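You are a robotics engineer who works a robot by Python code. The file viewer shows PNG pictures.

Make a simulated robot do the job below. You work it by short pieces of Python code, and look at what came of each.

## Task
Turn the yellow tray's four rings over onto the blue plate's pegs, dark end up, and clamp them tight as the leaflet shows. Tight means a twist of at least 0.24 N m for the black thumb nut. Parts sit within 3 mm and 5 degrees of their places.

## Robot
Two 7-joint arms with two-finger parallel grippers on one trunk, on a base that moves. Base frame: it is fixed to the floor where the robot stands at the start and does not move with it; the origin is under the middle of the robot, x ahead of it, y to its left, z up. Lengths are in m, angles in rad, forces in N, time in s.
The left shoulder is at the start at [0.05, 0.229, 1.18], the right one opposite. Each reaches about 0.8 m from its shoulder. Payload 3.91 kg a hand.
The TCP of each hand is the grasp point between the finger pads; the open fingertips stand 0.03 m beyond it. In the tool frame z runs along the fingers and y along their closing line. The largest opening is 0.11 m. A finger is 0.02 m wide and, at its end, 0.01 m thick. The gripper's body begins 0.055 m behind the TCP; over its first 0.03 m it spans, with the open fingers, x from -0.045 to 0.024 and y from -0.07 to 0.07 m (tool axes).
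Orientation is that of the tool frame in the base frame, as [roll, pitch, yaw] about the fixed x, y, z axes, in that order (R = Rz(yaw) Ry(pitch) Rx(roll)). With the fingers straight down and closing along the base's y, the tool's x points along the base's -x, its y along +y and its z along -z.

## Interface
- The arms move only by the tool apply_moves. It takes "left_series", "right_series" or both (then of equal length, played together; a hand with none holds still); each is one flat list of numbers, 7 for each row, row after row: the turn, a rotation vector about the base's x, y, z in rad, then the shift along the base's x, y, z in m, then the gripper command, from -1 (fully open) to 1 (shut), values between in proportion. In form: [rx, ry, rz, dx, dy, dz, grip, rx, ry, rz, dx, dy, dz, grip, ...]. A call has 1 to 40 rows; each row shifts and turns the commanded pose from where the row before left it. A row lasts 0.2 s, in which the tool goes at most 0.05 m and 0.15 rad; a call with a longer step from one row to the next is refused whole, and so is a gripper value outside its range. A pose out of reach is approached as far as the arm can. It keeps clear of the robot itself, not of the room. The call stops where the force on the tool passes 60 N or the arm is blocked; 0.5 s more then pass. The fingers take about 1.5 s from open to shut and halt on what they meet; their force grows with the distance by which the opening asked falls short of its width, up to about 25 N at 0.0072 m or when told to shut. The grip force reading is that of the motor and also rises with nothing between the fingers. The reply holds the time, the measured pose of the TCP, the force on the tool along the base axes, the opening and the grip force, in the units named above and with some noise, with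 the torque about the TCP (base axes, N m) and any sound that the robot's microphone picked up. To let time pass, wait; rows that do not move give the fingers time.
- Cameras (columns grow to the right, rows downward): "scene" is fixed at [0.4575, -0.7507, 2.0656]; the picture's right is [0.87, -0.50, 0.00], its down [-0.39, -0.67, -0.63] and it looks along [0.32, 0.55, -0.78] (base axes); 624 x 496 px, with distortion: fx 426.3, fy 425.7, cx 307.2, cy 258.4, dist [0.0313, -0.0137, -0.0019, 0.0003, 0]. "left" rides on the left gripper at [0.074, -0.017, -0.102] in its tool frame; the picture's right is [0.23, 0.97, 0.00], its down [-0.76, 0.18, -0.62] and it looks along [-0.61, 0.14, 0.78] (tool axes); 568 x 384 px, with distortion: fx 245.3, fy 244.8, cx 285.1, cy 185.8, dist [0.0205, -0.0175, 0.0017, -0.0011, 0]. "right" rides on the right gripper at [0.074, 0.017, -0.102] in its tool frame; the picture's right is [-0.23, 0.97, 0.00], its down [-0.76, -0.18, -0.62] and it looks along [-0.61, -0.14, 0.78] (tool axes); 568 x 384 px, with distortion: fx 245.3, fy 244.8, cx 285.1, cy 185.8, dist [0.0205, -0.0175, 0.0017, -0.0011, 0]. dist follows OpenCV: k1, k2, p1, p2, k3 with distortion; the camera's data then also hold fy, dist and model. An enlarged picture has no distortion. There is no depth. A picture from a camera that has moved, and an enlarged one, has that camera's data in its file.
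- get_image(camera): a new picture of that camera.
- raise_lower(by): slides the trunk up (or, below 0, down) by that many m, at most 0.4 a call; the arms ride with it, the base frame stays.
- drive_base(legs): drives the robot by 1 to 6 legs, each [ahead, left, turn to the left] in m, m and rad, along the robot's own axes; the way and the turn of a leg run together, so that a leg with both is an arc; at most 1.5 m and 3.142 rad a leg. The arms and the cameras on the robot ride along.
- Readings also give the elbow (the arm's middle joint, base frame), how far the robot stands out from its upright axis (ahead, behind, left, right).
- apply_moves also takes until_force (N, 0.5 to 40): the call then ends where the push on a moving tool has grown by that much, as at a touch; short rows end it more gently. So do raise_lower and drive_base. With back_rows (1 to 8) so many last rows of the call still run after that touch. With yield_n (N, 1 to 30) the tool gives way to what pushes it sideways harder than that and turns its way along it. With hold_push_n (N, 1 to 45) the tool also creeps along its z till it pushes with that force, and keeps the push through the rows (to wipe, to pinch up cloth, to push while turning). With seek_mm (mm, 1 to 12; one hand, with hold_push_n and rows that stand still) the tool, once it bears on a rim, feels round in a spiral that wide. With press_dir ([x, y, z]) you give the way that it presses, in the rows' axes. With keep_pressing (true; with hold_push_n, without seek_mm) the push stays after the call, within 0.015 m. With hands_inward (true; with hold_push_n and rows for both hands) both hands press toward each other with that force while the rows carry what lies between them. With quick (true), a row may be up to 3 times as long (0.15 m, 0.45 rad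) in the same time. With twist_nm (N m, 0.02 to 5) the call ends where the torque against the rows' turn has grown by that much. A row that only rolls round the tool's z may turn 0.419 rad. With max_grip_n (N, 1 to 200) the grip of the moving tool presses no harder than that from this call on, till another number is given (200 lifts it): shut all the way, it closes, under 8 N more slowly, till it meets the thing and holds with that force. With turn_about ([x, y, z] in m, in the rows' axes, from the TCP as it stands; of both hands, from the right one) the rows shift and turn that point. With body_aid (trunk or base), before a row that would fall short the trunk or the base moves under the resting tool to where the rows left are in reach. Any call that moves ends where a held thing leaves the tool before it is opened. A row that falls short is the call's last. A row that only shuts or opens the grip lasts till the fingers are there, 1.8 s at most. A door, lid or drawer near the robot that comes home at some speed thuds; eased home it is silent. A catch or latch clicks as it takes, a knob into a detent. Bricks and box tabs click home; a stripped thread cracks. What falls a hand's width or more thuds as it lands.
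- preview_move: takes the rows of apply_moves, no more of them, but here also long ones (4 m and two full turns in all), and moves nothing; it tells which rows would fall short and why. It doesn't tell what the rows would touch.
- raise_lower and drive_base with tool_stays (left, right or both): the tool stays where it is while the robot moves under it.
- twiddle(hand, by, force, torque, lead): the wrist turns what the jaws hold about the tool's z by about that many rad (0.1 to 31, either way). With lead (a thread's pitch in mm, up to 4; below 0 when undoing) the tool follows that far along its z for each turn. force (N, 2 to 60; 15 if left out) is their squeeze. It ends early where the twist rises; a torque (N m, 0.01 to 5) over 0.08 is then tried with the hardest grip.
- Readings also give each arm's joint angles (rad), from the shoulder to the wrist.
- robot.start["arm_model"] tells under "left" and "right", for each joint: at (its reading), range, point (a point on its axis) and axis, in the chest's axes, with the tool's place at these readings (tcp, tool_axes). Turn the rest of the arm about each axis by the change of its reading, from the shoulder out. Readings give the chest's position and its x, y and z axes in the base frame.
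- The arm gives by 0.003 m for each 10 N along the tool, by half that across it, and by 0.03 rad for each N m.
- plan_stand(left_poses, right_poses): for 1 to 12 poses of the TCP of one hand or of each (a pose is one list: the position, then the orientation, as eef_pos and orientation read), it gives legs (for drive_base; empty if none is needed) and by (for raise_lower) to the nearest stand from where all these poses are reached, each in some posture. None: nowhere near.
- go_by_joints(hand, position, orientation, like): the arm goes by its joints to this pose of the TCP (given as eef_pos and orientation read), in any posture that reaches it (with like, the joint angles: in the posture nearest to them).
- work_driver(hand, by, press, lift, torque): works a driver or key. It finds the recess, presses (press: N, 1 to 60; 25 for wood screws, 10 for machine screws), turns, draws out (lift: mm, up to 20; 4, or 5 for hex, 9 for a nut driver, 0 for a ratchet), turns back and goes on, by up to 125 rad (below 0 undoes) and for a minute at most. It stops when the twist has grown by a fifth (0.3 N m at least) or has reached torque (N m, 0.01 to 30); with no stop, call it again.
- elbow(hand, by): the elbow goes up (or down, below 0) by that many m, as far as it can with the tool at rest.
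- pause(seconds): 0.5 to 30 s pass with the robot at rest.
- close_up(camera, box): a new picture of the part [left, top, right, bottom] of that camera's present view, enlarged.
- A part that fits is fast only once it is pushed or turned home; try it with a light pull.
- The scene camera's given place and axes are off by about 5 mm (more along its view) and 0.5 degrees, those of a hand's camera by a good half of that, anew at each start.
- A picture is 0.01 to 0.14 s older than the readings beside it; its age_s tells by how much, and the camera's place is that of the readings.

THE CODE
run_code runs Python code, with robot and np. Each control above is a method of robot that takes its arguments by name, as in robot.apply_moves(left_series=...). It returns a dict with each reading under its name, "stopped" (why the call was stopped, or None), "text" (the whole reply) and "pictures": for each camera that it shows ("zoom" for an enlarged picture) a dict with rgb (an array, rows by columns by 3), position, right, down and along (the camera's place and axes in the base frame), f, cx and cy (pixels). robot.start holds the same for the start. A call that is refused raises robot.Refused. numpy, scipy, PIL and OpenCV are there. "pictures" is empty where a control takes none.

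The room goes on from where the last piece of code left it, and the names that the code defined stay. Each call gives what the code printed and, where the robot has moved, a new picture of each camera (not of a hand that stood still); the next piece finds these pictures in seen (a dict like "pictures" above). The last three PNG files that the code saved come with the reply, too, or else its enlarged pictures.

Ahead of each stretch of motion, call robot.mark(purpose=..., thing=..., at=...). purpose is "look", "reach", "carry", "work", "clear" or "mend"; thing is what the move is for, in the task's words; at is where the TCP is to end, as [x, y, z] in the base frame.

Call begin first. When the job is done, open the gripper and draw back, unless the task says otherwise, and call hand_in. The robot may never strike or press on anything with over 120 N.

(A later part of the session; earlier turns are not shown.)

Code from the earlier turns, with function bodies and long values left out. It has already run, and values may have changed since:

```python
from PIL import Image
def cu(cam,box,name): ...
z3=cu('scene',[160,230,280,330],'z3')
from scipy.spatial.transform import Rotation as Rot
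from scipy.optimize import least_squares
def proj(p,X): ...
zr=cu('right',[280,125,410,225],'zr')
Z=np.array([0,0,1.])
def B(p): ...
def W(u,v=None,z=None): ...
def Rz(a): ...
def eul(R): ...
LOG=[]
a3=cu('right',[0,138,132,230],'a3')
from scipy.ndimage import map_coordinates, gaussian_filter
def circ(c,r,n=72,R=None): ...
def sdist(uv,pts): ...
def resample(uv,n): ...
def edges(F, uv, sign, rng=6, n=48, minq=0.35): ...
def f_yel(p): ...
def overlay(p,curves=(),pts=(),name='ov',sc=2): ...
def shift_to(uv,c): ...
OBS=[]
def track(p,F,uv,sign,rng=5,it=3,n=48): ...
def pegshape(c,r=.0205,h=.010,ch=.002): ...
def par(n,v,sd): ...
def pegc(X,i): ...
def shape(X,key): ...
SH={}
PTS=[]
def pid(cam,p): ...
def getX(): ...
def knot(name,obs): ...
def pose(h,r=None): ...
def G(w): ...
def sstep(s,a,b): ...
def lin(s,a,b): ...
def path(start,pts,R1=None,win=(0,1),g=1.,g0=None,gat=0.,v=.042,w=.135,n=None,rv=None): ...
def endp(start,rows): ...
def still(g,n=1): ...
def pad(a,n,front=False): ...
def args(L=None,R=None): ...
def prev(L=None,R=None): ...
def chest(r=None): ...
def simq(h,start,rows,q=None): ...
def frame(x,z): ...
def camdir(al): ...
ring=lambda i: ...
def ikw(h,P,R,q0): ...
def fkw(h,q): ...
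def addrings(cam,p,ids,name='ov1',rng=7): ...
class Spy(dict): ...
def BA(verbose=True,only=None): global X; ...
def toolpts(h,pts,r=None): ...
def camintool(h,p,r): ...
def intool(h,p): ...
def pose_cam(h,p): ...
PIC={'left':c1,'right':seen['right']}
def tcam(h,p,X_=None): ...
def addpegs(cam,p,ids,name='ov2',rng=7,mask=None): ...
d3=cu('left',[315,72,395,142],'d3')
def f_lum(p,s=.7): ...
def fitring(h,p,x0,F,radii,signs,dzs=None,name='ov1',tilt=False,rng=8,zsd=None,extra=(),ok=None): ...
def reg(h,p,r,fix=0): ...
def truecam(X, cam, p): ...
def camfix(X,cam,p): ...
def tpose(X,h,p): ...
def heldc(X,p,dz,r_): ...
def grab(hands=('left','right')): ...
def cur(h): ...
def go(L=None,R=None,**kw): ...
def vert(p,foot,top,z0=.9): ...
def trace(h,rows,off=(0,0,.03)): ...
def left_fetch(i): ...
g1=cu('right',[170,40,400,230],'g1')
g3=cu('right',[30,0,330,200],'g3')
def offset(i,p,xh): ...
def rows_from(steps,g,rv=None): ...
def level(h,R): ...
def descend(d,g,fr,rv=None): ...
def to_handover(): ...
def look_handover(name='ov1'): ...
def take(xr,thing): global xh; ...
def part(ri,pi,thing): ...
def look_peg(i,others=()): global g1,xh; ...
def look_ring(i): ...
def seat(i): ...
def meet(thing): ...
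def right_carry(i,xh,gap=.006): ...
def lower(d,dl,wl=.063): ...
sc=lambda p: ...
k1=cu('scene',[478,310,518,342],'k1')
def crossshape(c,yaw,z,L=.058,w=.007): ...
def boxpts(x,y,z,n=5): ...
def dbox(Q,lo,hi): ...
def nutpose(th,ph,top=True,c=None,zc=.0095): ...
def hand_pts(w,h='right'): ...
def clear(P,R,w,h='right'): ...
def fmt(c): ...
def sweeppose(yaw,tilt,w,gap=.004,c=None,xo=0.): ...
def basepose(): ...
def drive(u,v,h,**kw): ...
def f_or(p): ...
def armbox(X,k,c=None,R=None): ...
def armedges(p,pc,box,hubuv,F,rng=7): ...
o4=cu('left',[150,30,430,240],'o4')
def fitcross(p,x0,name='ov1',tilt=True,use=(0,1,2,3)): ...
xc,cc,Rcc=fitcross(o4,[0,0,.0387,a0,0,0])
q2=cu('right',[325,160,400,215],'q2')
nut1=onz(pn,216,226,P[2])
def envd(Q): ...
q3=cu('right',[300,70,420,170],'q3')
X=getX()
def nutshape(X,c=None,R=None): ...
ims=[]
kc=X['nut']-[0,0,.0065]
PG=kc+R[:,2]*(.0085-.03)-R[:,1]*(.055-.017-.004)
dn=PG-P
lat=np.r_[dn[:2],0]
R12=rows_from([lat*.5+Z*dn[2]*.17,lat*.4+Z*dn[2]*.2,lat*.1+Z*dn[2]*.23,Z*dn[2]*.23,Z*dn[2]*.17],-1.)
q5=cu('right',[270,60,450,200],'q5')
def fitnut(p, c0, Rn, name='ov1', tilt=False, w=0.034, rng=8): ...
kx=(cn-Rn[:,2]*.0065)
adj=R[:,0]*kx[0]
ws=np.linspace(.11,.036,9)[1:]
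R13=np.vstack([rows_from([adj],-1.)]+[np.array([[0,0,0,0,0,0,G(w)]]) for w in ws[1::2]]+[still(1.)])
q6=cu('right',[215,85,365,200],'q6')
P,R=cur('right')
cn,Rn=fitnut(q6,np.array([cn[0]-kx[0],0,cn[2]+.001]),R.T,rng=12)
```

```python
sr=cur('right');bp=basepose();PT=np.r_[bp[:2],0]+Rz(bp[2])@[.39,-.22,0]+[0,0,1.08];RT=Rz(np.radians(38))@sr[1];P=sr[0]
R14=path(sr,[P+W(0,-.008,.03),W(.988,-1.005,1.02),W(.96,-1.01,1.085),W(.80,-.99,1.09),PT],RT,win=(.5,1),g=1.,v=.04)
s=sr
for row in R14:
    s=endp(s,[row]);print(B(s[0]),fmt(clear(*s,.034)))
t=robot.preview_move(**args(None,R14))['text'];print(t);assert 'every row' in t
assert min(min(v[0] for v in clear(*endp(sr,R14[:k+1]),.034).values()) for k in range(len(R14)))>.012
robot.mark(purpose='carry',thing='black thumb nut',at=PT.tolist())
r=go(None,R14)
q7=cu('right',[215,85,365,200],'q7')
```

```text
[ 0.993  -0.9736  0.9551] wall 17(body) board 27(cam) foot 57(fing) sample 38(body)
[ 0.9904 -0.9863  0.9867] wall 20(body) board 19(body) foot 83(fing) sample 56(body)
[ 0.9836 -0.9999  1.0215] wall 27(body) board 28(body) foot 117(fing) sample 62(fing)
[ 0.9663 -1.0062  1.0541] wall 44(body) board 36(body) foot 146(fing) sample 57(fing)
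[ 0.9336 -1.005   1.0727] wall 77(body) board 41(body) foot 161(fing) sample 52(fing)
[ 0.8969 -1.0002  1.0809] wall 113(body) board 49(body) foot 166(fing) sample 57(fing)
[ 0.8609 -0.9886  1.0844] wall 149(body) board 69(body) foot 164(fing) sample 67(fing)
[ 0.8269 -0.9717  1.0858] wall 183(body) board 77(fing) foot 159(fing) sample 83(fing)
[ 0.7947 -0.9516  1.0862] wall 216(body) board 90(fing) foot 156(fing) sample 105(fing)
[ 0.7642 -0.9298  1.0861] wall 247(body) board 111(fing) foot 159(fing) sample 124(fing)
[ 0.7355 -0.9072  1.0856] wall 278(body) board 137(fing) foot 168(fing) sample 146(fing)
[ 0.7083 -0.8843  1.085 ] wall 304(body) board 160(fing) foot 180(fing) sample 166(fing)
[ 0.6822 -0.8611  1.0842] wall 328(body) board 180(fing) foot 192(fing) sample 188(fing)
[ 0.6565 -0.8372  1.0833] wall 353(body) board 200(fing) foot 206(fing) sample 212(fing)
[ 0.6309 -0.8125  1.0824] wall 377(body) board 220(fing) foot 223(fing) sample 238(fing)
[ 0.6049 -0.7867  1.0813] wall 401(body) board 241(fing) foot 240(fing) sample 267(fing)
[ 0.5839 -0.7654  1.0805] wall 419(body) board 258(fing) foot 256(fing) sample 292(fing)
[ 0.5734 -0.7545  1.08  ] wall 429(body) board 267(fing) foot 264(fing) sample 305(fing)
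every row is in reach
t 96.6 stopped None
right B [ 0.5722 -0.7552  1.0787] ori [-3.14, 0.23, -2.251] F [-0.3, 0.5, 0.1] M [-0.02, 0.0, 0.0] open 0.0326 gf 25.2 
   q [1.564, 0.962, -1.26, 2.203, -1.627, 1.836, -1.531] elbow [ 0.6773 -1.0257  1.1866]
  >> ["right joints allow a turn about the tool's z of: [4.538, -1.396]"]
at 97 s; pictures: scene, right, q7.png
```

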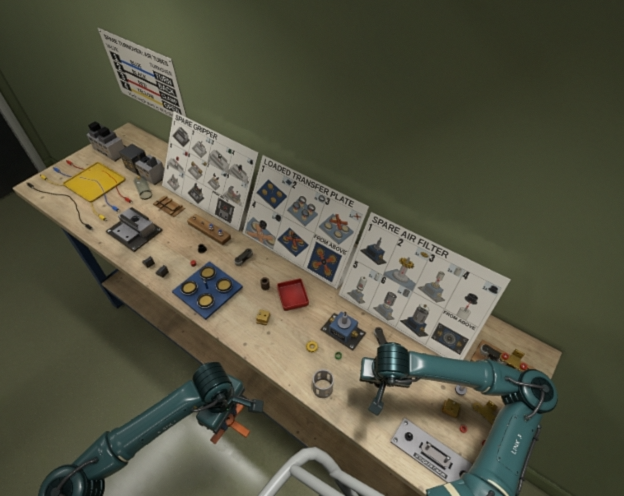

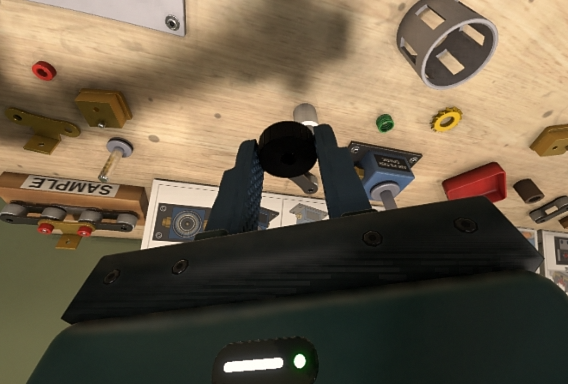

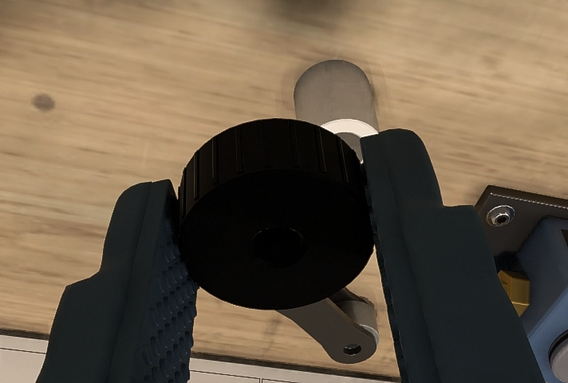

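```python
stud=lambda:np.r_[X['plate'][:2],X['studz']]
robot.mark(purpose='carry',thing='orange cross',at=(stud()+[0,0,.008]).tolist())
r=drive(.125,-.113,0)
s1=cu('left',[150,30,430,240],'s1');s2=cu('scene',[165,255,250,322],'s2')
```

```text
[0.3308830171617337, 0.7682469622188888, -0.8946815176720547]
t 103.9 stopped None
left B [0.5224 0.0496 1.0715] ori [3.135, 0.004, -1.908] F [-0.6, 0.4, -3.2] M [0.01, 0.0, 0.0] open 0.0273 gf 25.2 
   q [1.644, 0.756, -1.398, 1.981, -1.429, 1.761, -1.066] elbow [0.4132 0.3212 1.2049]
right B [ 0.5084 -0.3268  1.0794] ori [-3.139, 0.23, 3.133] F [0.1, -0.6, 0.0] M [0.01, 0.02, 0.0] open 0.0326 gf 24.9 
   q [1.564, 0.963, -1.26, 2.204, -1.627, 1.836, -1.531] elbow [ 0.3591 -0.5814  1.1898]
base [ 0.1211 -0.1055  0.    ] -0.3324387221252287 [0.459, 0.295, 0.49, 0.537]
at 104 s; pictures: scene, right, left, s1.png, s2.png
```

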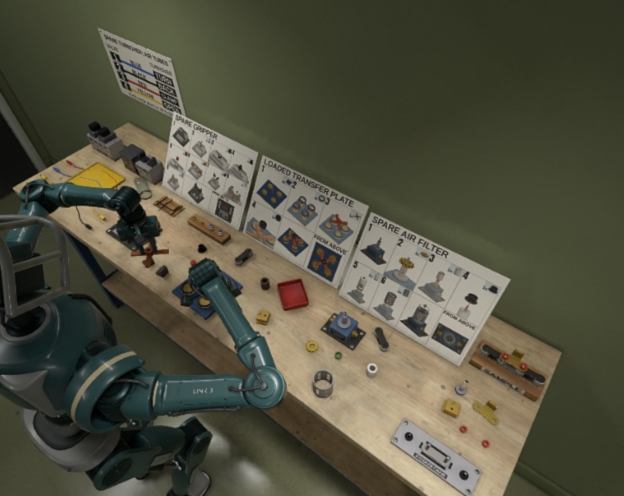

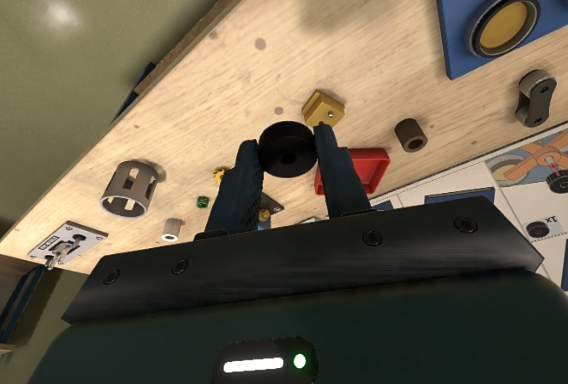

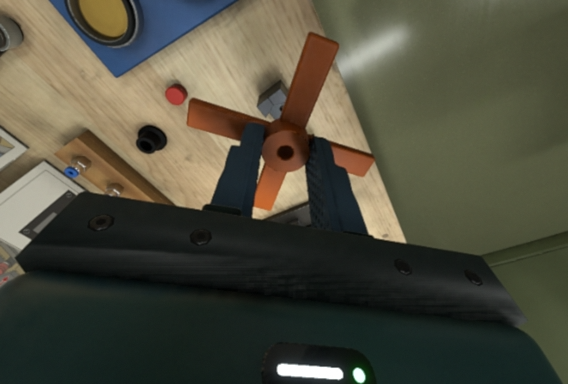

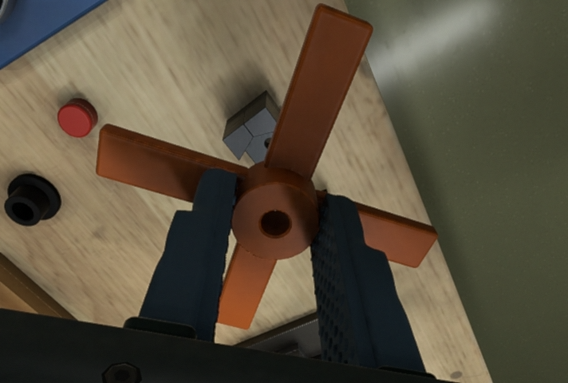

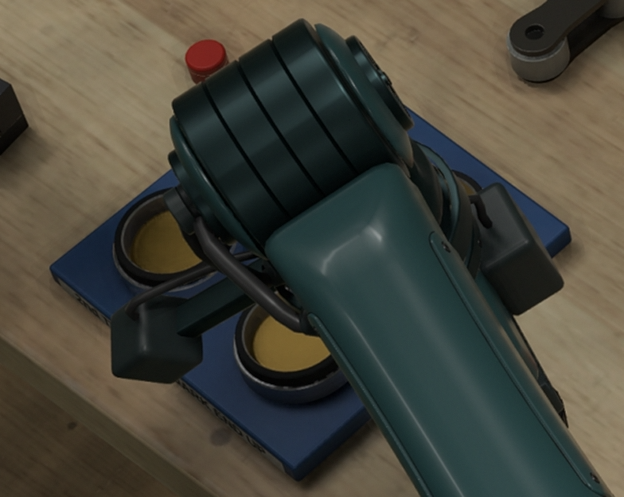

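```python
xc,cc,Rcc=fitcross(s1,xc,name=None)
P,R=cur('left');want=X['plate'][2]-np.pi/4
RCP=Rz(want)@Rcc.T   # tool attitude that makes the cross level and lined up
tg=stud()+[0,0,.006]-RCP@cc;t2=tg+[0,0,.014]
L15=np.vstack([path((P,R),[t2+[0,0,.045],t2],RCP,g=1.),rows_from([-Z*.008,-Z*.004,-Z*.002],1.)])
t=robot.preview_move(**args(L15))['text'];print(t,B(tg));assert 'every row' in t
r=go(L15)
s3=cu('left',[130,0,450,240],'s3');s4=cu('scene',[165,240,250,308],'s4')
```

```text
cross in left: bottom centre mm [ 0.0547  0.0973 38.3708] yaw 84.52286073461933 tilt [-0.1675 -0.083 ] rms 0.4632993241455665
every row is in reach [ 0.5797 -0.1128  1.0068]
t 106.0 stopped None
left B [ 0.5805 -0.1129  1.0067] ori [-3.139, -0.002, -1.917] F [0.1, 0.3, -1.8] M [0.02, -0.01, -0.02] open 0.0273 gf 24.5 
   q [1.553, 0.218, -1.504, 1.511, -1.592, 1.63, -1.026] elbow [0.4795 0.1705 1.1801]
  >> ["left joints allow a turn about the tool's z of: [1.92, -4.014]"]
at 106 s; pictures: scene, left, s3.png, s4.png
```

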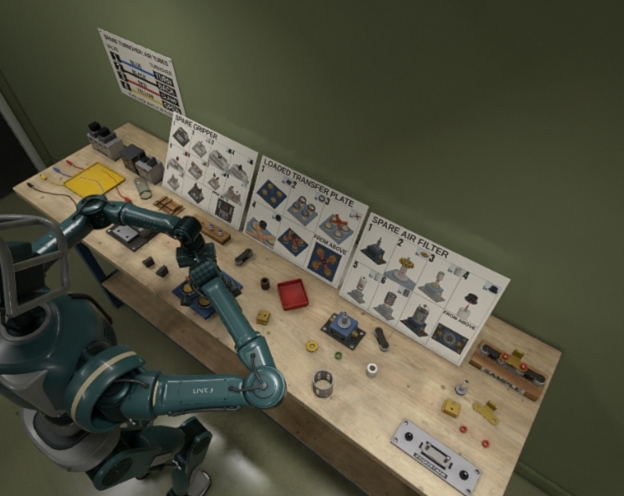

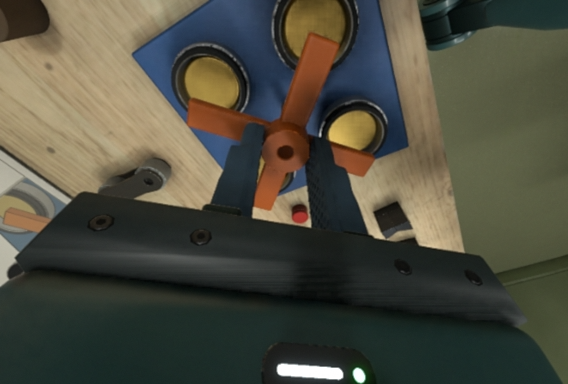

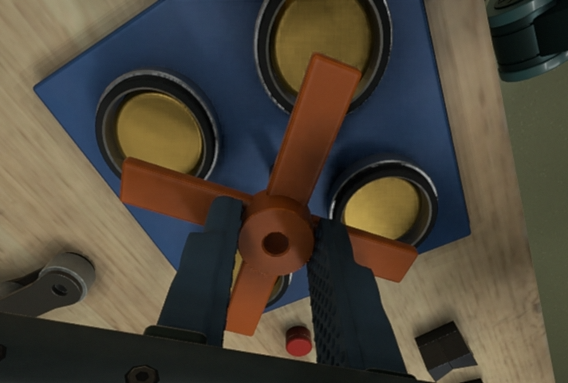

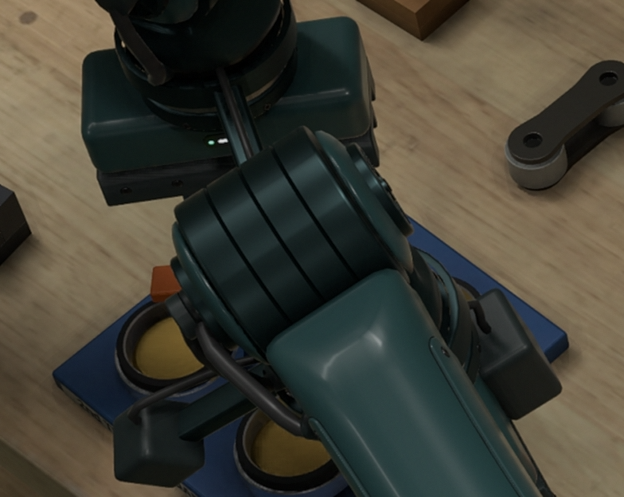

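```python
par('plh',.08,.002);par('ple',.001,.0005);par('rtop',.932,.001)
for i in range(4): par(f'roff{i}',[0,0],.00025)
X=getX()
def platebox(X):
    h=X['plh'][0];e=X['ple'][0];zt=X['pegz'][0]-X['pegh'][0];z0=X['zt'][0]
    P=np.array([[sx*a,sy*b,z] for sx in(1,-1) for sy in(1,-1) for a,b,z in((h-e,h-e,zt),(h,h-e,zt-e),(h-e,h,zt-e),(h,h-e,z0+e),(h-e,h,z0+e))])
    return P@Rz(X['plate'][2]).T+np.r_[X['plate'][:2],0]
SH['plate']=lambda X,key:platebox(X)
SH['rt']=lambda X,key:circ(np.r_[pegc(X,key[1])[:2]+X[f'roff{key[1]}'],X['rtop']],X['r1'][0],90)
def addplate(cam,p,rng=6):
    pc=camfix(X,cam,p);uv=proj(pc,platebox(X));F=-f_yel(p);E=edges(F,uv,1,rng,260,minq=.5)
    # keep only edges on the far side (top edge against the bench), with wood outside and blue inside
    top=proj(pc,platebox(X)[platebox(X)[:,2]>.91]);Q,N=resample(uv,400);I=p['rgb'].astype(float);ok=[]
    for e in E:
        n=N[np.argmin(np.linalg.norm(Q-e,axis=1))];f=lambda s:I[tuple(np.clip(np.round(e+s*n).astype(int),0,[I.shape[1]-1,I.shape[0]-1])[::-1])]
        a,b=f(5),f(-5);ok.append(a[0]>a[2]*1.15 and a[0]<a[1]*1.45 and b[2]>b[0]*1.4 and a[0]>50)
    E=E[np.array(ok)];E=E[abs(sdist(top,E)-sdist(uv,E))<.5]
    # luminance step gives the unbiased edge
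    E2=[];G_=gaussian_filter(I[...,0],.7);s=np.arange(-4,4.01,.25)
    for e in E:
        n=N[np.argmin(np.linalg.norm(Q-e,axis=1))];P=e+s[:,None]*n;g=np.gradient(map_coordinates(G_,[P[:,1],P[:,0]],order=1,mode='nearest'));w=np.clip(g-.5*g.max(),0,None);E2.append(e+n*(w*s).sum()/w.sum())
    E=np.array(E2);OBS.append((cam,p,('plate',),E));return E
def addtops(cam,p,ids,occ=(),rng=4):
    pc=camfix(X,cam,p);Es=[];F=f_lum(p)
    for i in ids:
        uv=proj(pc,shape(X,('rt',i)));E=edges(F,uv,1,rng,72,minq=.3)
        for o in occ: E=E[sdist(o,E)>4]
        if len(E)>10:
            c=uv.mean(0);s=least_squares(lambda x:sdist(uv+x,E),[0,0],loss='cauchy',f_scale=.5);E=E[abs(s.fun)<1.0];OBS.append((cam,p,('rt',i),E));Es.append(E)
    return Es
for cam,p in(('right',zr),('right',a3),('right',g3),('scene',z3),('left',d3),('right',g1)): print(len(addplate(cam,p)),end=' ')
E0=addplate('left',s3,8);BA(only=('pl',))
xc,cc,Rcc=fitcross(o4,xc,name=None)
q=tcam('left',s3);occ=[proj(q,armbox(X,k,cc,Rcc)) for k in range(4)]+[proj(q,boxpts((-.011,.011),(sg*.013,sg*.030),(-.05,.031),2)) for sg in(1,-1)]
Es=addtops('left',s3,[0,1,2],occ);BA(only=('pl','r'))
P,R=tpose(X,'left',s3);d=stud()-(P+R@cc);print('stud - hole bottom',B(d)*1000,'cross axis',B(R@Rcc[:,2]),'yaw err',np.degrees(np.arctan2(*(R@Rcc)[1::-1,0])-(X['plate'][2]-np.pi/4)),'fit-cur',B(P-cur('left')[0])*1000)
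pc=camfix(X,'left',s3);overlay(s3,[proj(pc,shape(X,('rt',i))) for i in range(3)]+[resample(proj(pc,platebox(X)),300)[0]]+[resample(o,100)[0] for o in occ[:4]]+[proj(pc,circ(stud(),.004)),proj(pc,circ(stud()-[0,0,.0475],.004))],[E0]+Es,'ov1')
```

```text
114 103 54 126 45 28 plate [0.5775 0.1244 0.345 ] +- [0.0002 0.0002 0.0008]
plh [0.0823] +- [0.0001]
ple [0.0017] +- [0.0002]
rms [0.3 0.2 0.3 0.2 0.3 0.2 0.2 0.2 0.3 0.2 0.4 0.2 0.3 0.4 0.5 0.3 0.4 0.4 0.4 0.2 0.2 0.2 0.3 0.2 0.5 0.3 0.2 0.2 0.2 0.2 0.3 0.2 0.3 0.3 0.3 0.4 0.4
 0.3 0.2 0.3 0.3 0.4 0.3 0.3 0.2 0.6 0.4 0.4 0.2 0.9 0.3 0.3 0.4 0.2 0.7 0.4 0.3 0.2 0.2 0.2 0.2 0.8 0.1 0.1 0.1 0.1 0.1 0.8 0.3 0.4 0.1 0.1 1.4 0.1
 0.3 0.3 0.2 0.6 0.4 0.2 0.1 0.1 0.1 0.1 0.2 0.5 0.8 0.2 1.  1.  0.4 0.6 0.4 0.4 0.7 0.  0.3 0.4 0.5 0.1]
cross in left: bottom centre mm [ 0.2668  0.1255 37.881 ] yaw 84.60088315023415 tilt [-0.0338 -0.2616] rms 0.15489897369141087
ring0 [0.317  0.8902] +- [0.0003 0.0004]
ring1 [0.36   0.8226] +- [0.0003 0.0003]
ring2 [0.4325 0.8556] +- [0.0003 0.0004]
ring3 [0.4028 0.93  ] +- [0.0003 0.0004]
ringz [0.9214] +- [0.0004]
ro [0.0273] +- [0.]
ri [0.0216] +- [0.]
plate [0.5775 0.1244 0.345 ] +- [0.0002 0.0002 0.0008]
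r1 [0.0224] +- [0.0001]
rh [0.0165] +- [0.0006]
plh [0.0823] +- [0.0001]
ple [0.0017] +- [0.0002]
rtop [0.9326] +- [0.0005]
roff0 [-0.0001  0.0001] +- [0.0002 0.0002]
roff1 [0.0003 0.0002] +- [0.0001 0.0002]
roff2 [ 0.     -0.0003] +- [0.0002 0.0002]
roff3 [0. 0.] +- [0.0003 0.0003]
rms [0.3 0.2 0.3 0.2 0.3 0.2 0.2 0.2 0.3 0.2 0.4 0.2 0.3 0.4 0.5 0.3 0.4 0.4 0.4 0.2 0.2 0.2 0.3 0.2 0.5 0.3 0.2 0.2 0.2 0.2 0.3 0.2 0.3 0.3 0.3 0.4 0.4
 0.3 0.2 0.3 0.3 0.4 0.3 0.4 0.2 0.6 0.4 0.4 0.2 0.9 0.3 0.3 0.4 0.2 0.7 0.4 0.3 0.2 0.2 0.2 0.2 0.8 0.1 0.1 0.1 0.1 0.1 0.8 0.3 0.4 0.1 0.1 1.4 0.1
 0.3 0.3 0.2 0.1 0.1 0.1 0.6 0.4 0.2 0.1 0.1 0.1 0.1 0.2 0.5 0.8 0.2 1.  1.  0.4 0.6 0.4 0.3 0.7 0.  0.3 0.4 0.5 0.1]
stud - hole bottom [-0.4106  0.0691 -6.7892] cross axis [-0.0034  0.0004  1.    ] yaw err -0.030359849994411676 fit-cur [-0.227   0.234   0.1878]
at 106 s; pictures: ov1.png
```

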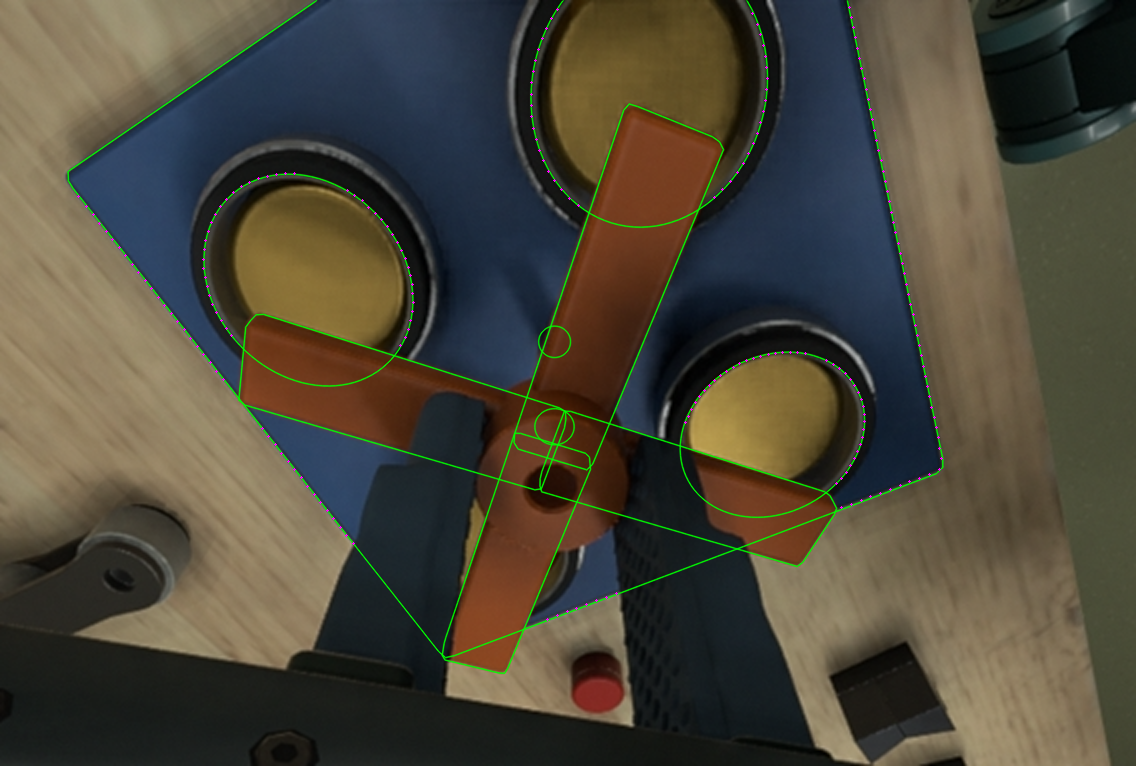

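```python
dz=X['rtop'][0]-(P+R@cc)[2]-.0012;print(dz)
L16=rows_from([np.r_[d[:2],-.003],-Z*.003,-Z*.003]+[Z*(dz+.009+.003)/5]*5+[-Z*.003],1.)
r=go(L16,until_force=8)
s5=cu('left',[130,0,450,240],'s5')
x2,c2,R2=fitcross(s5,xc,name='ov1');P,R=cur('left');print('cross bottom',B(P+R@c2),'stud',B(stud()))
```

```text
-0.03773043013897694
t 108.3 stopped None
left B [ 0.5799 -0.1135  0.9702] ori [-3.139, -0.003, -1.917] F [0.8, 0.8, 2.2] M [0.09, 0.09, -0.01] open 0.0273 gf 25.2 
   q [1.496, 0.22, -1.546, 1.511, -1.644, 1.573, -1.026] elbow [0.477  0.1684 1.1615]
  >> ["left joints allow a turn about the tool's z of: [1.92, -4.014]"]
cross in left: bottom centre mm [ 0.2866  0.138  37.8565] yaw 84.51320327689433 tilt [ 0.1261 -0.4598] rms 0.25717769211647673
cross bottom [ 0.5796 -0.114   0.9324] stud [ 0.5798 -0.1132  0.9623]
at 108 s; pictures: scene, left, s5.png, ov1.png
```

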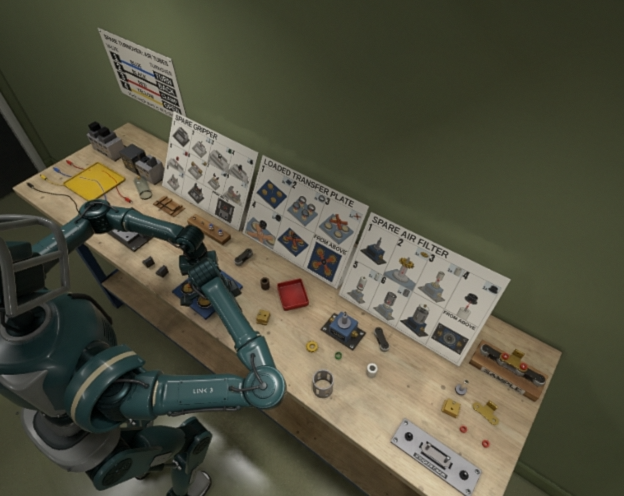

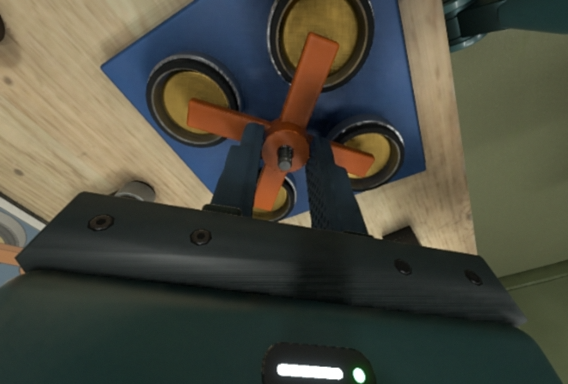

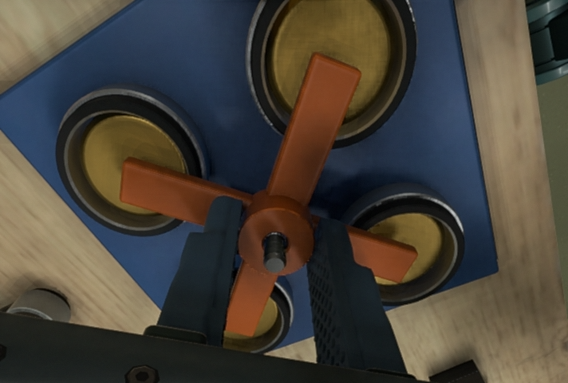

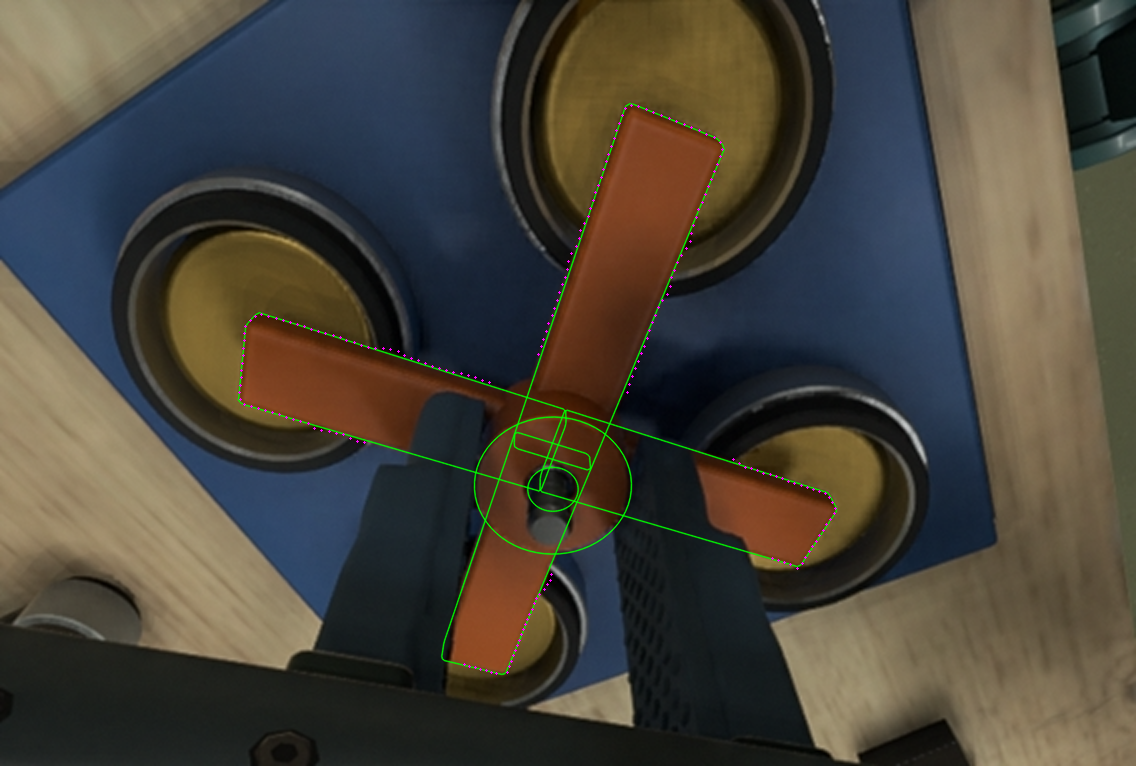

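```python
t1=cu('left',[255,128,315,178],'t1');t2_=cu('right',[240,105,335,190],'t2')
def boost(p,g=.4):
    q=dict(p);q['rgb']=(255*np.clip(p['rgb']/255.*1.5,0,1)**g).astype(np.uint8);return q
# knurl height from the upright nut on the bench
pc=camfix(X,'right',q3);im1=overlay(boost(q3),[proj(pc,circ(X['nut']-[0,0,dz],.017)) for dz in(.0005,.014)],name=None,sc=2)[20:560,250:820]
Rg=pose('right',[l for l in LOG if abs(l['time_s']-92.4)<.05][0])[1]
cn,Rn=fitnut(t2_,np.array([-.002,0,.018]),Rg.T,name=None,tilt=True,w=.0326,rng=14)
q=tcam('right',t2_);im2=overlay(boost(t2_),[proj(q,circ(cn-Rn[:,2]*dz,r_,72,Rn)) for dz,r_ in((.0005,.017),(.013,.017),(0,.0048))],name=None,sc=2)[100:640,250:900]
Image.fromarray(np.hstack([im1,im2])).save('ov1.png')
```

```text
nut top in tool mm [-0.664   0.0483 16.4993] knurl centre [ 0.7187  0.0445 22.8505] tilt [-0.0063 -0.7459]
at 108 s; pictures: t1.png, t2.png, ov1.png
```

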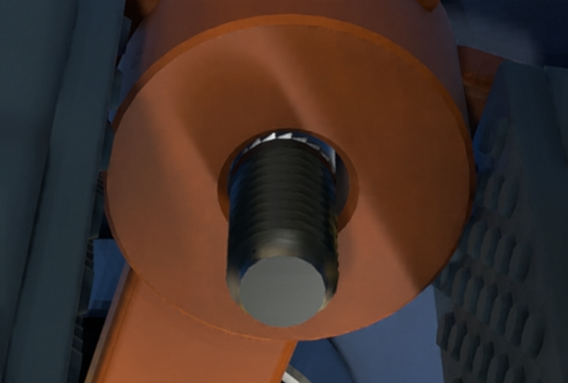

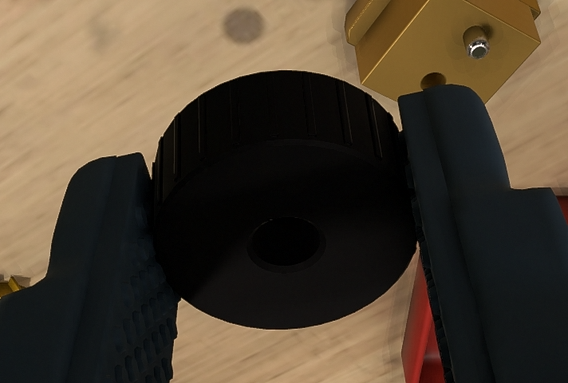

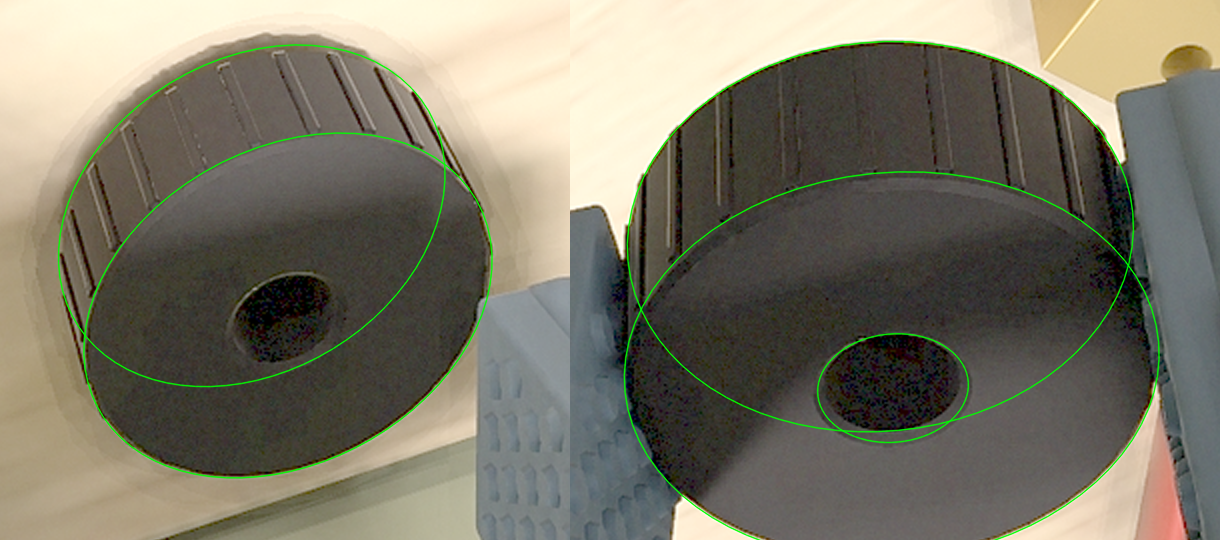

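```python
NH=.021
sl=cur('left');PK=W(.56,.12,1.04);zdir=stud()-PK;zdir/=np.linalg.norm(zdir)
ax=np.cross(sl[1][:,2],zdir);RK=Rot.from_rotvec(ax/np.linalg.norm(ax)*np.arccos(sl[1][:,2]@zdir)).as_matrix()@sl[1]
L17=np.vstack([still(G(.045)),path(sl,[sl[0]+[0,0,.05],sl[0]+W(0,.02,.08),PK],RK,win=(.25,1),g=G(.045),v=.045,w=.14)])
sr=cur('right');Rn0=Rg.T@Rot.from_rotvec([0,np.radians(-.35),0]).as_matrix()
Rn_=Rot.from_matrix(np.array([Rg.T,Rn])).mean().as_matrix();up=sr[1]@Rn_[:,2];ax=np.cross(up,Z);RNP=Rot.from_rotvec(ax).as_matrix()@sr[1]
tg=stud()+[0,0,.006+NH]-RNP@cn;t2=tg+[0,0,.014]
R17=np.vstack([still(1.,6),path(sr,[t2+[0,0,.055],t2],RNP,g=1.,v=.036),rows_from([-Z*.008,-Z*.004,-Z*.002],1.)])
n=max(len(L17),len(R17));a,b=pad(L17,n),pad(R17,n)
for k in range(n):
    A=endp(sl,a[:k+1]);Bq=endp(sr,b[:k+1]);pa=np.vstack(list(hand_pts(.045,'left').values()))@A[1].T+A[0];pb=np.vstack(list(hand_pts(.033).values()))@Bq[1].T+Bq[0]
    print(k,B(A[0]),B(Bq[0]),round(np.linalg.norm(pa[:,None]-pb[None],axis=2).min(),3),'lowest left',pa[:,2].min().round(3))
t=robot.preview_move(**args(L17,R17))['text'];print(t)
```

```text
0 [ 0.5799 -0.1138  0.9703] [ 0.5086 -0.3266  1.0795] 0.064 lowest left 0.94
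1 [ 0.5798 -0.1115  0.9927] [ 0.5086 -0.3266  1.0795] 0.057 lowest left 0.963
2 [ 0.5782 -0.0868  1.0233] [ 0.5086 -0.3266  1.0795] 0.077 lowest left 0.993
3 [ 0.5757 -0.0559  1.034 ] [ 0.5086 -0.3266  1.0795] 0.114 lowest left 1.001
4 [ 0.5738 -0.0329  1.038 ] [ 0.5086 -0.3266  1.0795] 0.148 lowest left 1.001
5 [ 0.5721 -0.0128  1.04  ] [ 0.5086 -0.3266  1.0795] 0.181 lowest left 1.0
6 [0.5704 0.006  1.0412] [ 0.5134 -0.3111  1.0791] 0.199 lowest left 1.0
7 [0.5688 0.0243 1.0418] [ 0.5221 -0.2834  1.0778] 0.205 lowest left 0.999
8 [0.5671 0.0428 1.042 ] [ 0.5318 -0.2526  1.0757] 0.2 lowest left 0.999
9 [0.5653 0.0624 1.0419] [ 0.5414 -0.2219  1.0725] 0.184 lowest left 0.999
10 [0.5633 0.0845 1.0414] [ 0.5509 -0.1913  1.0678] 0.171 lowest left 1.0
11 [0.5613 0.1062 1.0406] [ 0.5603 -0.1612  1.0607] 0.16 lowest left 0.996
12 [0.56 0.12 1.04] [ 0.5693 -0.1326  1.0488] 0.141 lowest left 0.991
13 [0.56 0.12 1.04] [ 0.575  -0.1145  1.0317] 0.12 lowest left 0.991
14 [0.56 0.12 1.04] [ 0.5759 -0.1115  1.0193] 0.115 lowest left 0.991
15 [0.56 0.12 1.04] [ 0.5759 -0.1115  1.0113] 0.115 lowest left 0.991
16 [0.56 0.12 1.04] [ 0.5759 -0.1115  1.0073] 0.114 lowest left 0.991
17 [0.56 0.12 1.04] [ 0.5759 -0.1115  1.0053] 0.114 lowest left 0.991
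every row is in reach
at 108 s; pictures: scene
```

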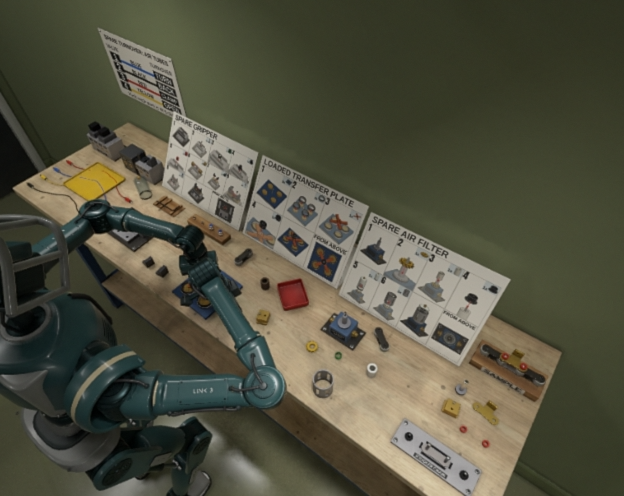

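```python
robot.mark(purpose='carry',thing='black thumb nut',at=(tg-[0,0,.008]).tolist())
r=go(L17,R17);print(B(tg))
u1=cu('right',[130,0,450,240],'u1')
c_=proj(camfix(X,'left',PIC['left']),stud())[0];print(c_)
u2=cu('left',[int(c_[0])-45,max(0,int(c_[1])-35),int(c_[0])+45,max(0,int(c_[1])-35)+70],'u2')
```

```text
t 113.0 stopped None
left B [0.5599 0.1191 1.038 ] ori [-1.987, -0.689, -2.376] F [0.6, 0.0, 1.1] M [0.02, 0.03, 0.0] open 0.0455 gf 0.1 
   q [0.789, 1.241, -0.899, 1.761, -0.586, 1.051, -2.264] elbow [0.2668 0.412  1.1124]
right B [ 0.5752 -0.1128  1.0059] ori [-3.14, 0.222, 3.131] F [-0.8, -0.1, -0.5] M [0.02, 0.03, 0.0] open 0.0326 gf 25.0 
   q [1.566, 0.237, -1.552, 1.672, -1.787, 1.651, -1.307] elbow [ 0.4778 -0.3884  1.1843]
  >> ["left joints allow a turn about the tool's z of: [1.047, -5.585]", "right joints allow a turn about the tool's z of: [4.363, -1.571]"]
[ 0.5759 -0.1115  1.0053]
[285.7034  62.4604]
at 113 s; pictures: scene, right, left, u1.png, u2.png
```

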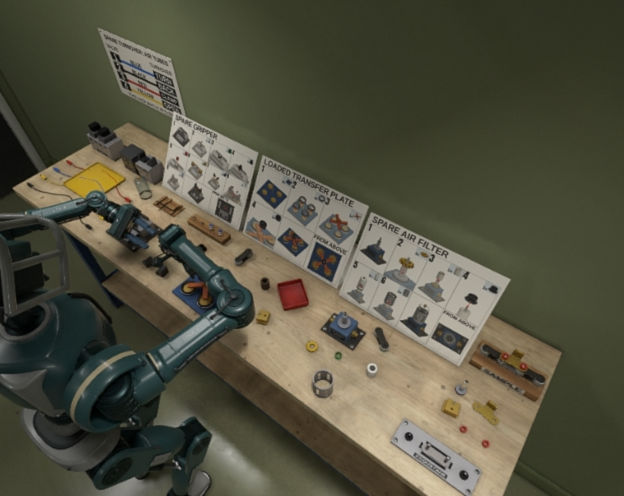

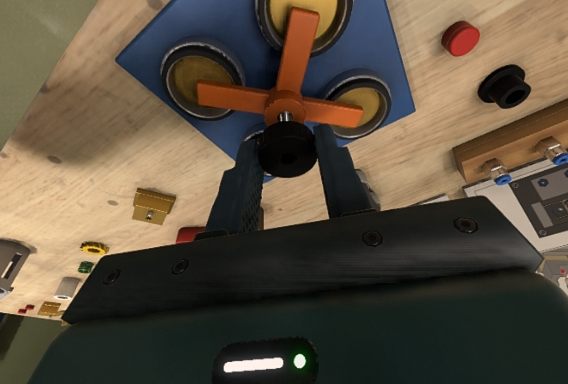

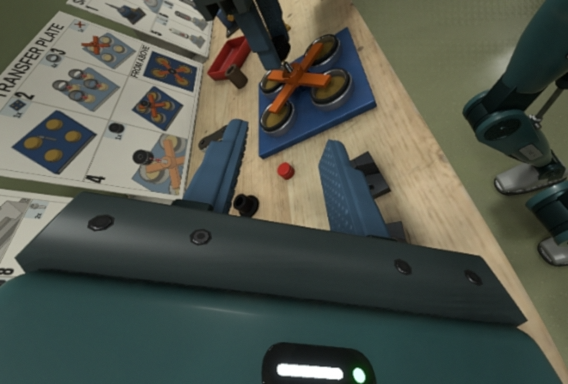

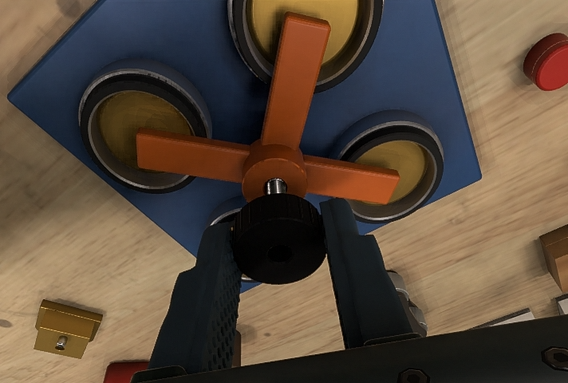

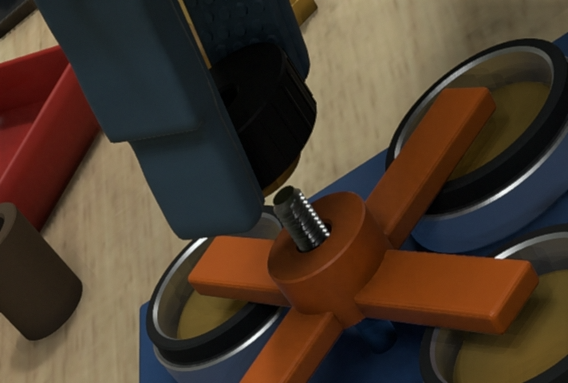

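```python
def crossocc(pc):
    c=np.r_[X['plate'][:2],X['rtop']];R_=Rz(X['plate'][2]-np.pi/4);return [proj(pc,armbox(X,k,c,R_)) for k in range(4)]
E0=addplate('right',u1,8);BA(False)
q=tcam('right',u1);pc=camfix(X,'right',u1)
occ=crossocc(pc)+[proj(q,boxpts((-.011,.011),(sg*.016,sg*.033),(-.05,.031),2)) for sg in(1,-1)]
Es=addtops('right',u1,[0,1,3],occ)
u3=robot.close_up(camera='left',box=[235,15,390,165])['pictures']['zoom'];E1=addplate('left',u3,8)
PTS.append(('left',u2,lambda X:np.r_[X['plate'][:2],X['studz']],np.array([284.,195.])))
BA(only=('pl','stud','rtop'))
u4=robot.close_up(camera='right',box=[240,105,335,190])['pictures']['zoom']
cn,Rn=fitnut(u4,cn,Rn_,name=None,tilt=True,w=.0326,rng=4)
print('tilt vs before',np.degrees(Rot.from_matrix(Rn_.T@Rn).as_rotvec()))
cn=np.array([-.000664,.00005,.0165])
P,R=tpose(X,'right',u1);top=P+R@cn;axn=R@Rn_[:,2];d=stud()-(top-axn*NH);print('stud - nut bottom',B(d)*1000,'axis',B(axn),'fit-cur',B(P-cur('right')[0])*1000)
u5=robot.close_up(camera='left',box=[262,28,316,82])['pictures']['zoom'];pl=camfix(X,'left',u5);Rw=R@Rn_
cs=[proj(pl,circ(top-axn*dz,r_,72,Rw)) for dz,r_ in((.0005,.017),(.013,.017),(.021,.009))]+[proj(pl,circ(stud()-[0,0,dz],r_)) for dz,r_ in((0,.003),(.001,.004))]+[proj(pl,circ(np.r_[X['plate'][:2],X['rtop']+.018],.014))]
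overlay(boost(u5,.6),cs,name='ov1');overlay(boost(u5,.6),name='ov2')
```

```text
rms [0.3 0.2 0.3 0.2 0.3 0.2 0.2 0.2 0.3 0.2 0.4 0.2 0.3 0.4 0.5 0.3 0.4 0.4 0.4 0.2 0.2 0.2 0.3 0.2 0.5 0.3 0.2 0.2 0.2 0.2 0.3 0.2 0.3 0.3 0.3 0.4 0.4
 0.3 0.2 0.3 0.3 0.4 0.3 0.4 0.2 0.6 0.4 0.4 0.2 0.9 0.3 0.3 0.4 0.3 0.7 0.4 0.3 0.2 0.2 0.2 0.2 0.8 0.1 0.1 0.1 0.1 0.1 0.8 0.3 0.4 0.1 0.1 1.4 0.1
 0.3 0.3 0.2 0.1 0.1 0.1 0.1 0.6 0.4 0.2 0.1 0.1 0.1 0.1 0.2 0.5 0.8 0.2 1.  1.  0.4 0.6 0.4 0.4 0.7 0.  0.3 0.5 0.5 0.1]
plate [0.5776 0.1244 0.3451] +- [0.0002 0.0002 0.0007]
studz [0.9627] +- [0.0004]
plh [0.0822] +- [0.0001]
ple [0.0016] +- [0.0002]
rtop [0.9325] +- [0.0004]
rms [0.3 0.2 0.3 0.2 0.3 0.2 0.2 0.2 0.3 0.2 0.4 0.2 0.3 0.4 0.5 0.3 0.4 0.4 0.4 0.2 0.2 0.2 0.3 0.2 0.5 0.3 0.2 0.2 0.2 0.2 0.3 0.2 0.3 0.3 0.3 0.4 0.4
 0.3 0.2 0.3 0.3 0.4 0.3 0.4 0.3 0.6 0.4 0.4 0.2 0.9 0.3 0.3 0.4 0.3 0.7 0.4 0.3 0.2 0.2 0.2 0.2 0.8 0.1 0.1 0.1 0.1 0.1 0.8 0.3 0.4 0.1 0.1 1.4 0.1
 0.3 0.3 0.2 0.1 0.2 0.1 0.1 0.1 0.1 0.1 0.2 0.7 0.4 0.2 0.2 0.1 0.1 0.1 0.2 0.5 0.7 0.7 1.  1.  0.4 0.5 0.6 0.4 0.3 0.8 0.1 0.3 0.4 0.5 0. ]
nut top in tool mm [-0.6111  0.104  16.53  ] knurl centre [ 0.7747  0.0822 22.8805] tilt [-0.164  -0.3821]
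tilt vs before [-0.164  -0.3821  0.    ]
stud - nut bottom [ 0.5055  0.6751 -6.2362] axis [-0.002   0.0002  1.    ] fit-cur [ 0.1567  0.5205 -0.0776]
at 113 s; pictures: ov1.png, ov2.png
```

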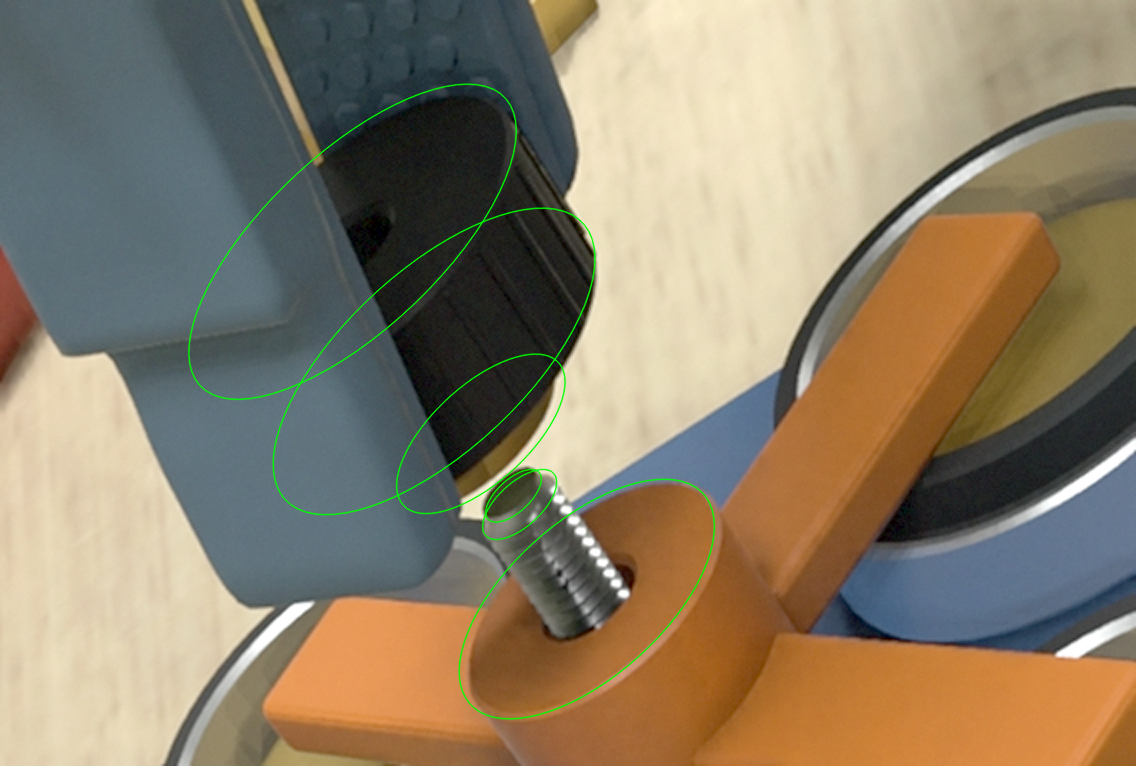

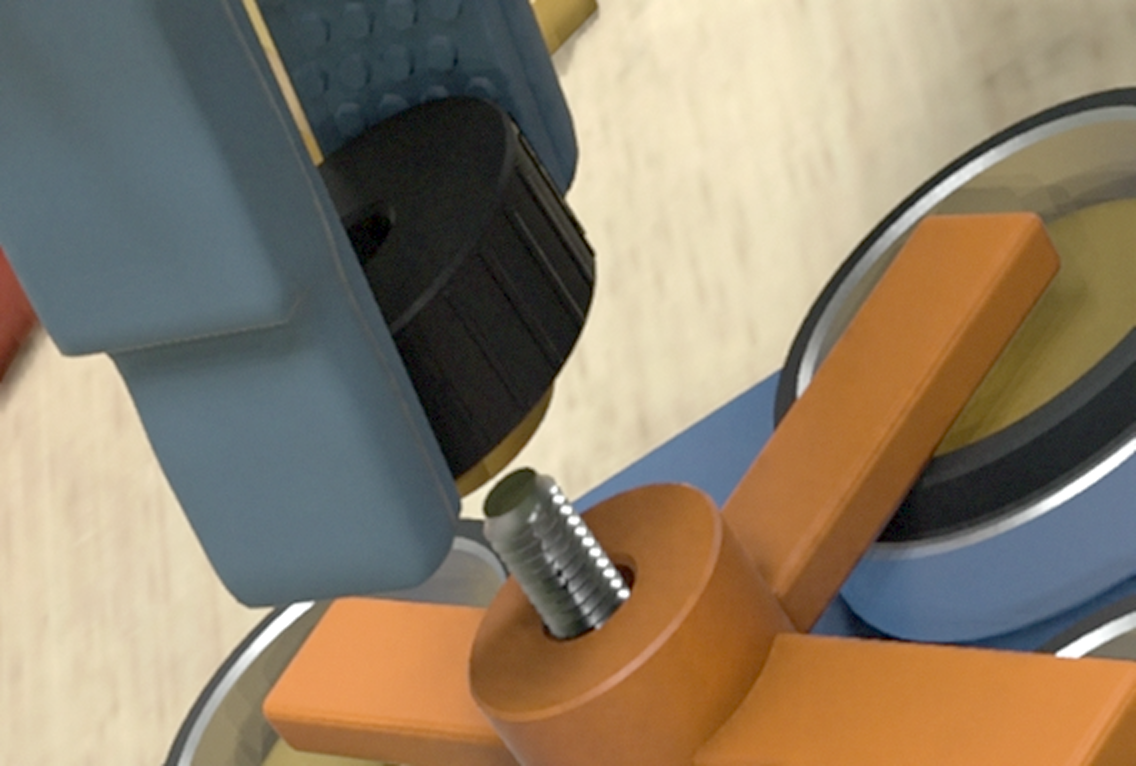

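```python
a_=proj(pl,[stud(),stud()-[0,0,.01]]);print('px per mm along the stud',2*np.linalg.norm(a_[0]-a_[1])/10)
R18=rows_from([np.r_[d[:2]*.85,-.002],-Z*.002,-Z*.002,-Z*.002,-Z*.002,-Z*.002,-Z*.002],1.)
z0=cur('right')[0][2]
r=go(None,R18,until_force=5);print('went down',z0-cur('right')[0][2])
def side(name='ov1'):
    global u5
    u5=robot.close_up(camera='left',box=[262,34,316,88])['pictures']['zoom'];pl=camfix(X,'left',u5)
    overlay(boost(u5,.6),[proj(pl,circ(stud()-[0,0,.001],.004))],name=name)
side()
u4=robot.close_up(camera='right',box=[240,105,335,190])['pictures']['zoom'];c2,R2=fitnut(u4,cn,Rn_,name='ov2',tilt=True,w=.0326,rng=6)
P,R=cur('right');print('nut top',B(P+R@c2),'stud',B(stud()))
```

```text
px per mm along the stud 10.271821229713844
t 114.8 stopped None
right B [ 0.5763 -0.1126  0.9918] ori [-3.14, 0.222, 3.131] F [-1.1, -0.8, -1.3] M [-0.01, 0.08, 0.01] open 0.0328 gf 25.0 
   q [1.545, 0.234, -1.569, 1.669, -1.808, 1.63, -1.304] elbow [ 0.4752 -0.3898  1.1782]
  >> ["right joints allow a turn about the tool's z of: [4.363, -1.571]"]
went down 0.01404492914627209
nut top in tool mm [-0.5747  0.0839 16.8068] knurl centre [ 0.7063  0.0783 23.1793] tilt [ 0.1936 -1.2673]
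nut top [ 0.5801 -0.1141  0.9756] stud [ 0.5799 -0.1132  0.9627]
at 115 s; pictures: scene, right, ov1.png, ov2.png
```

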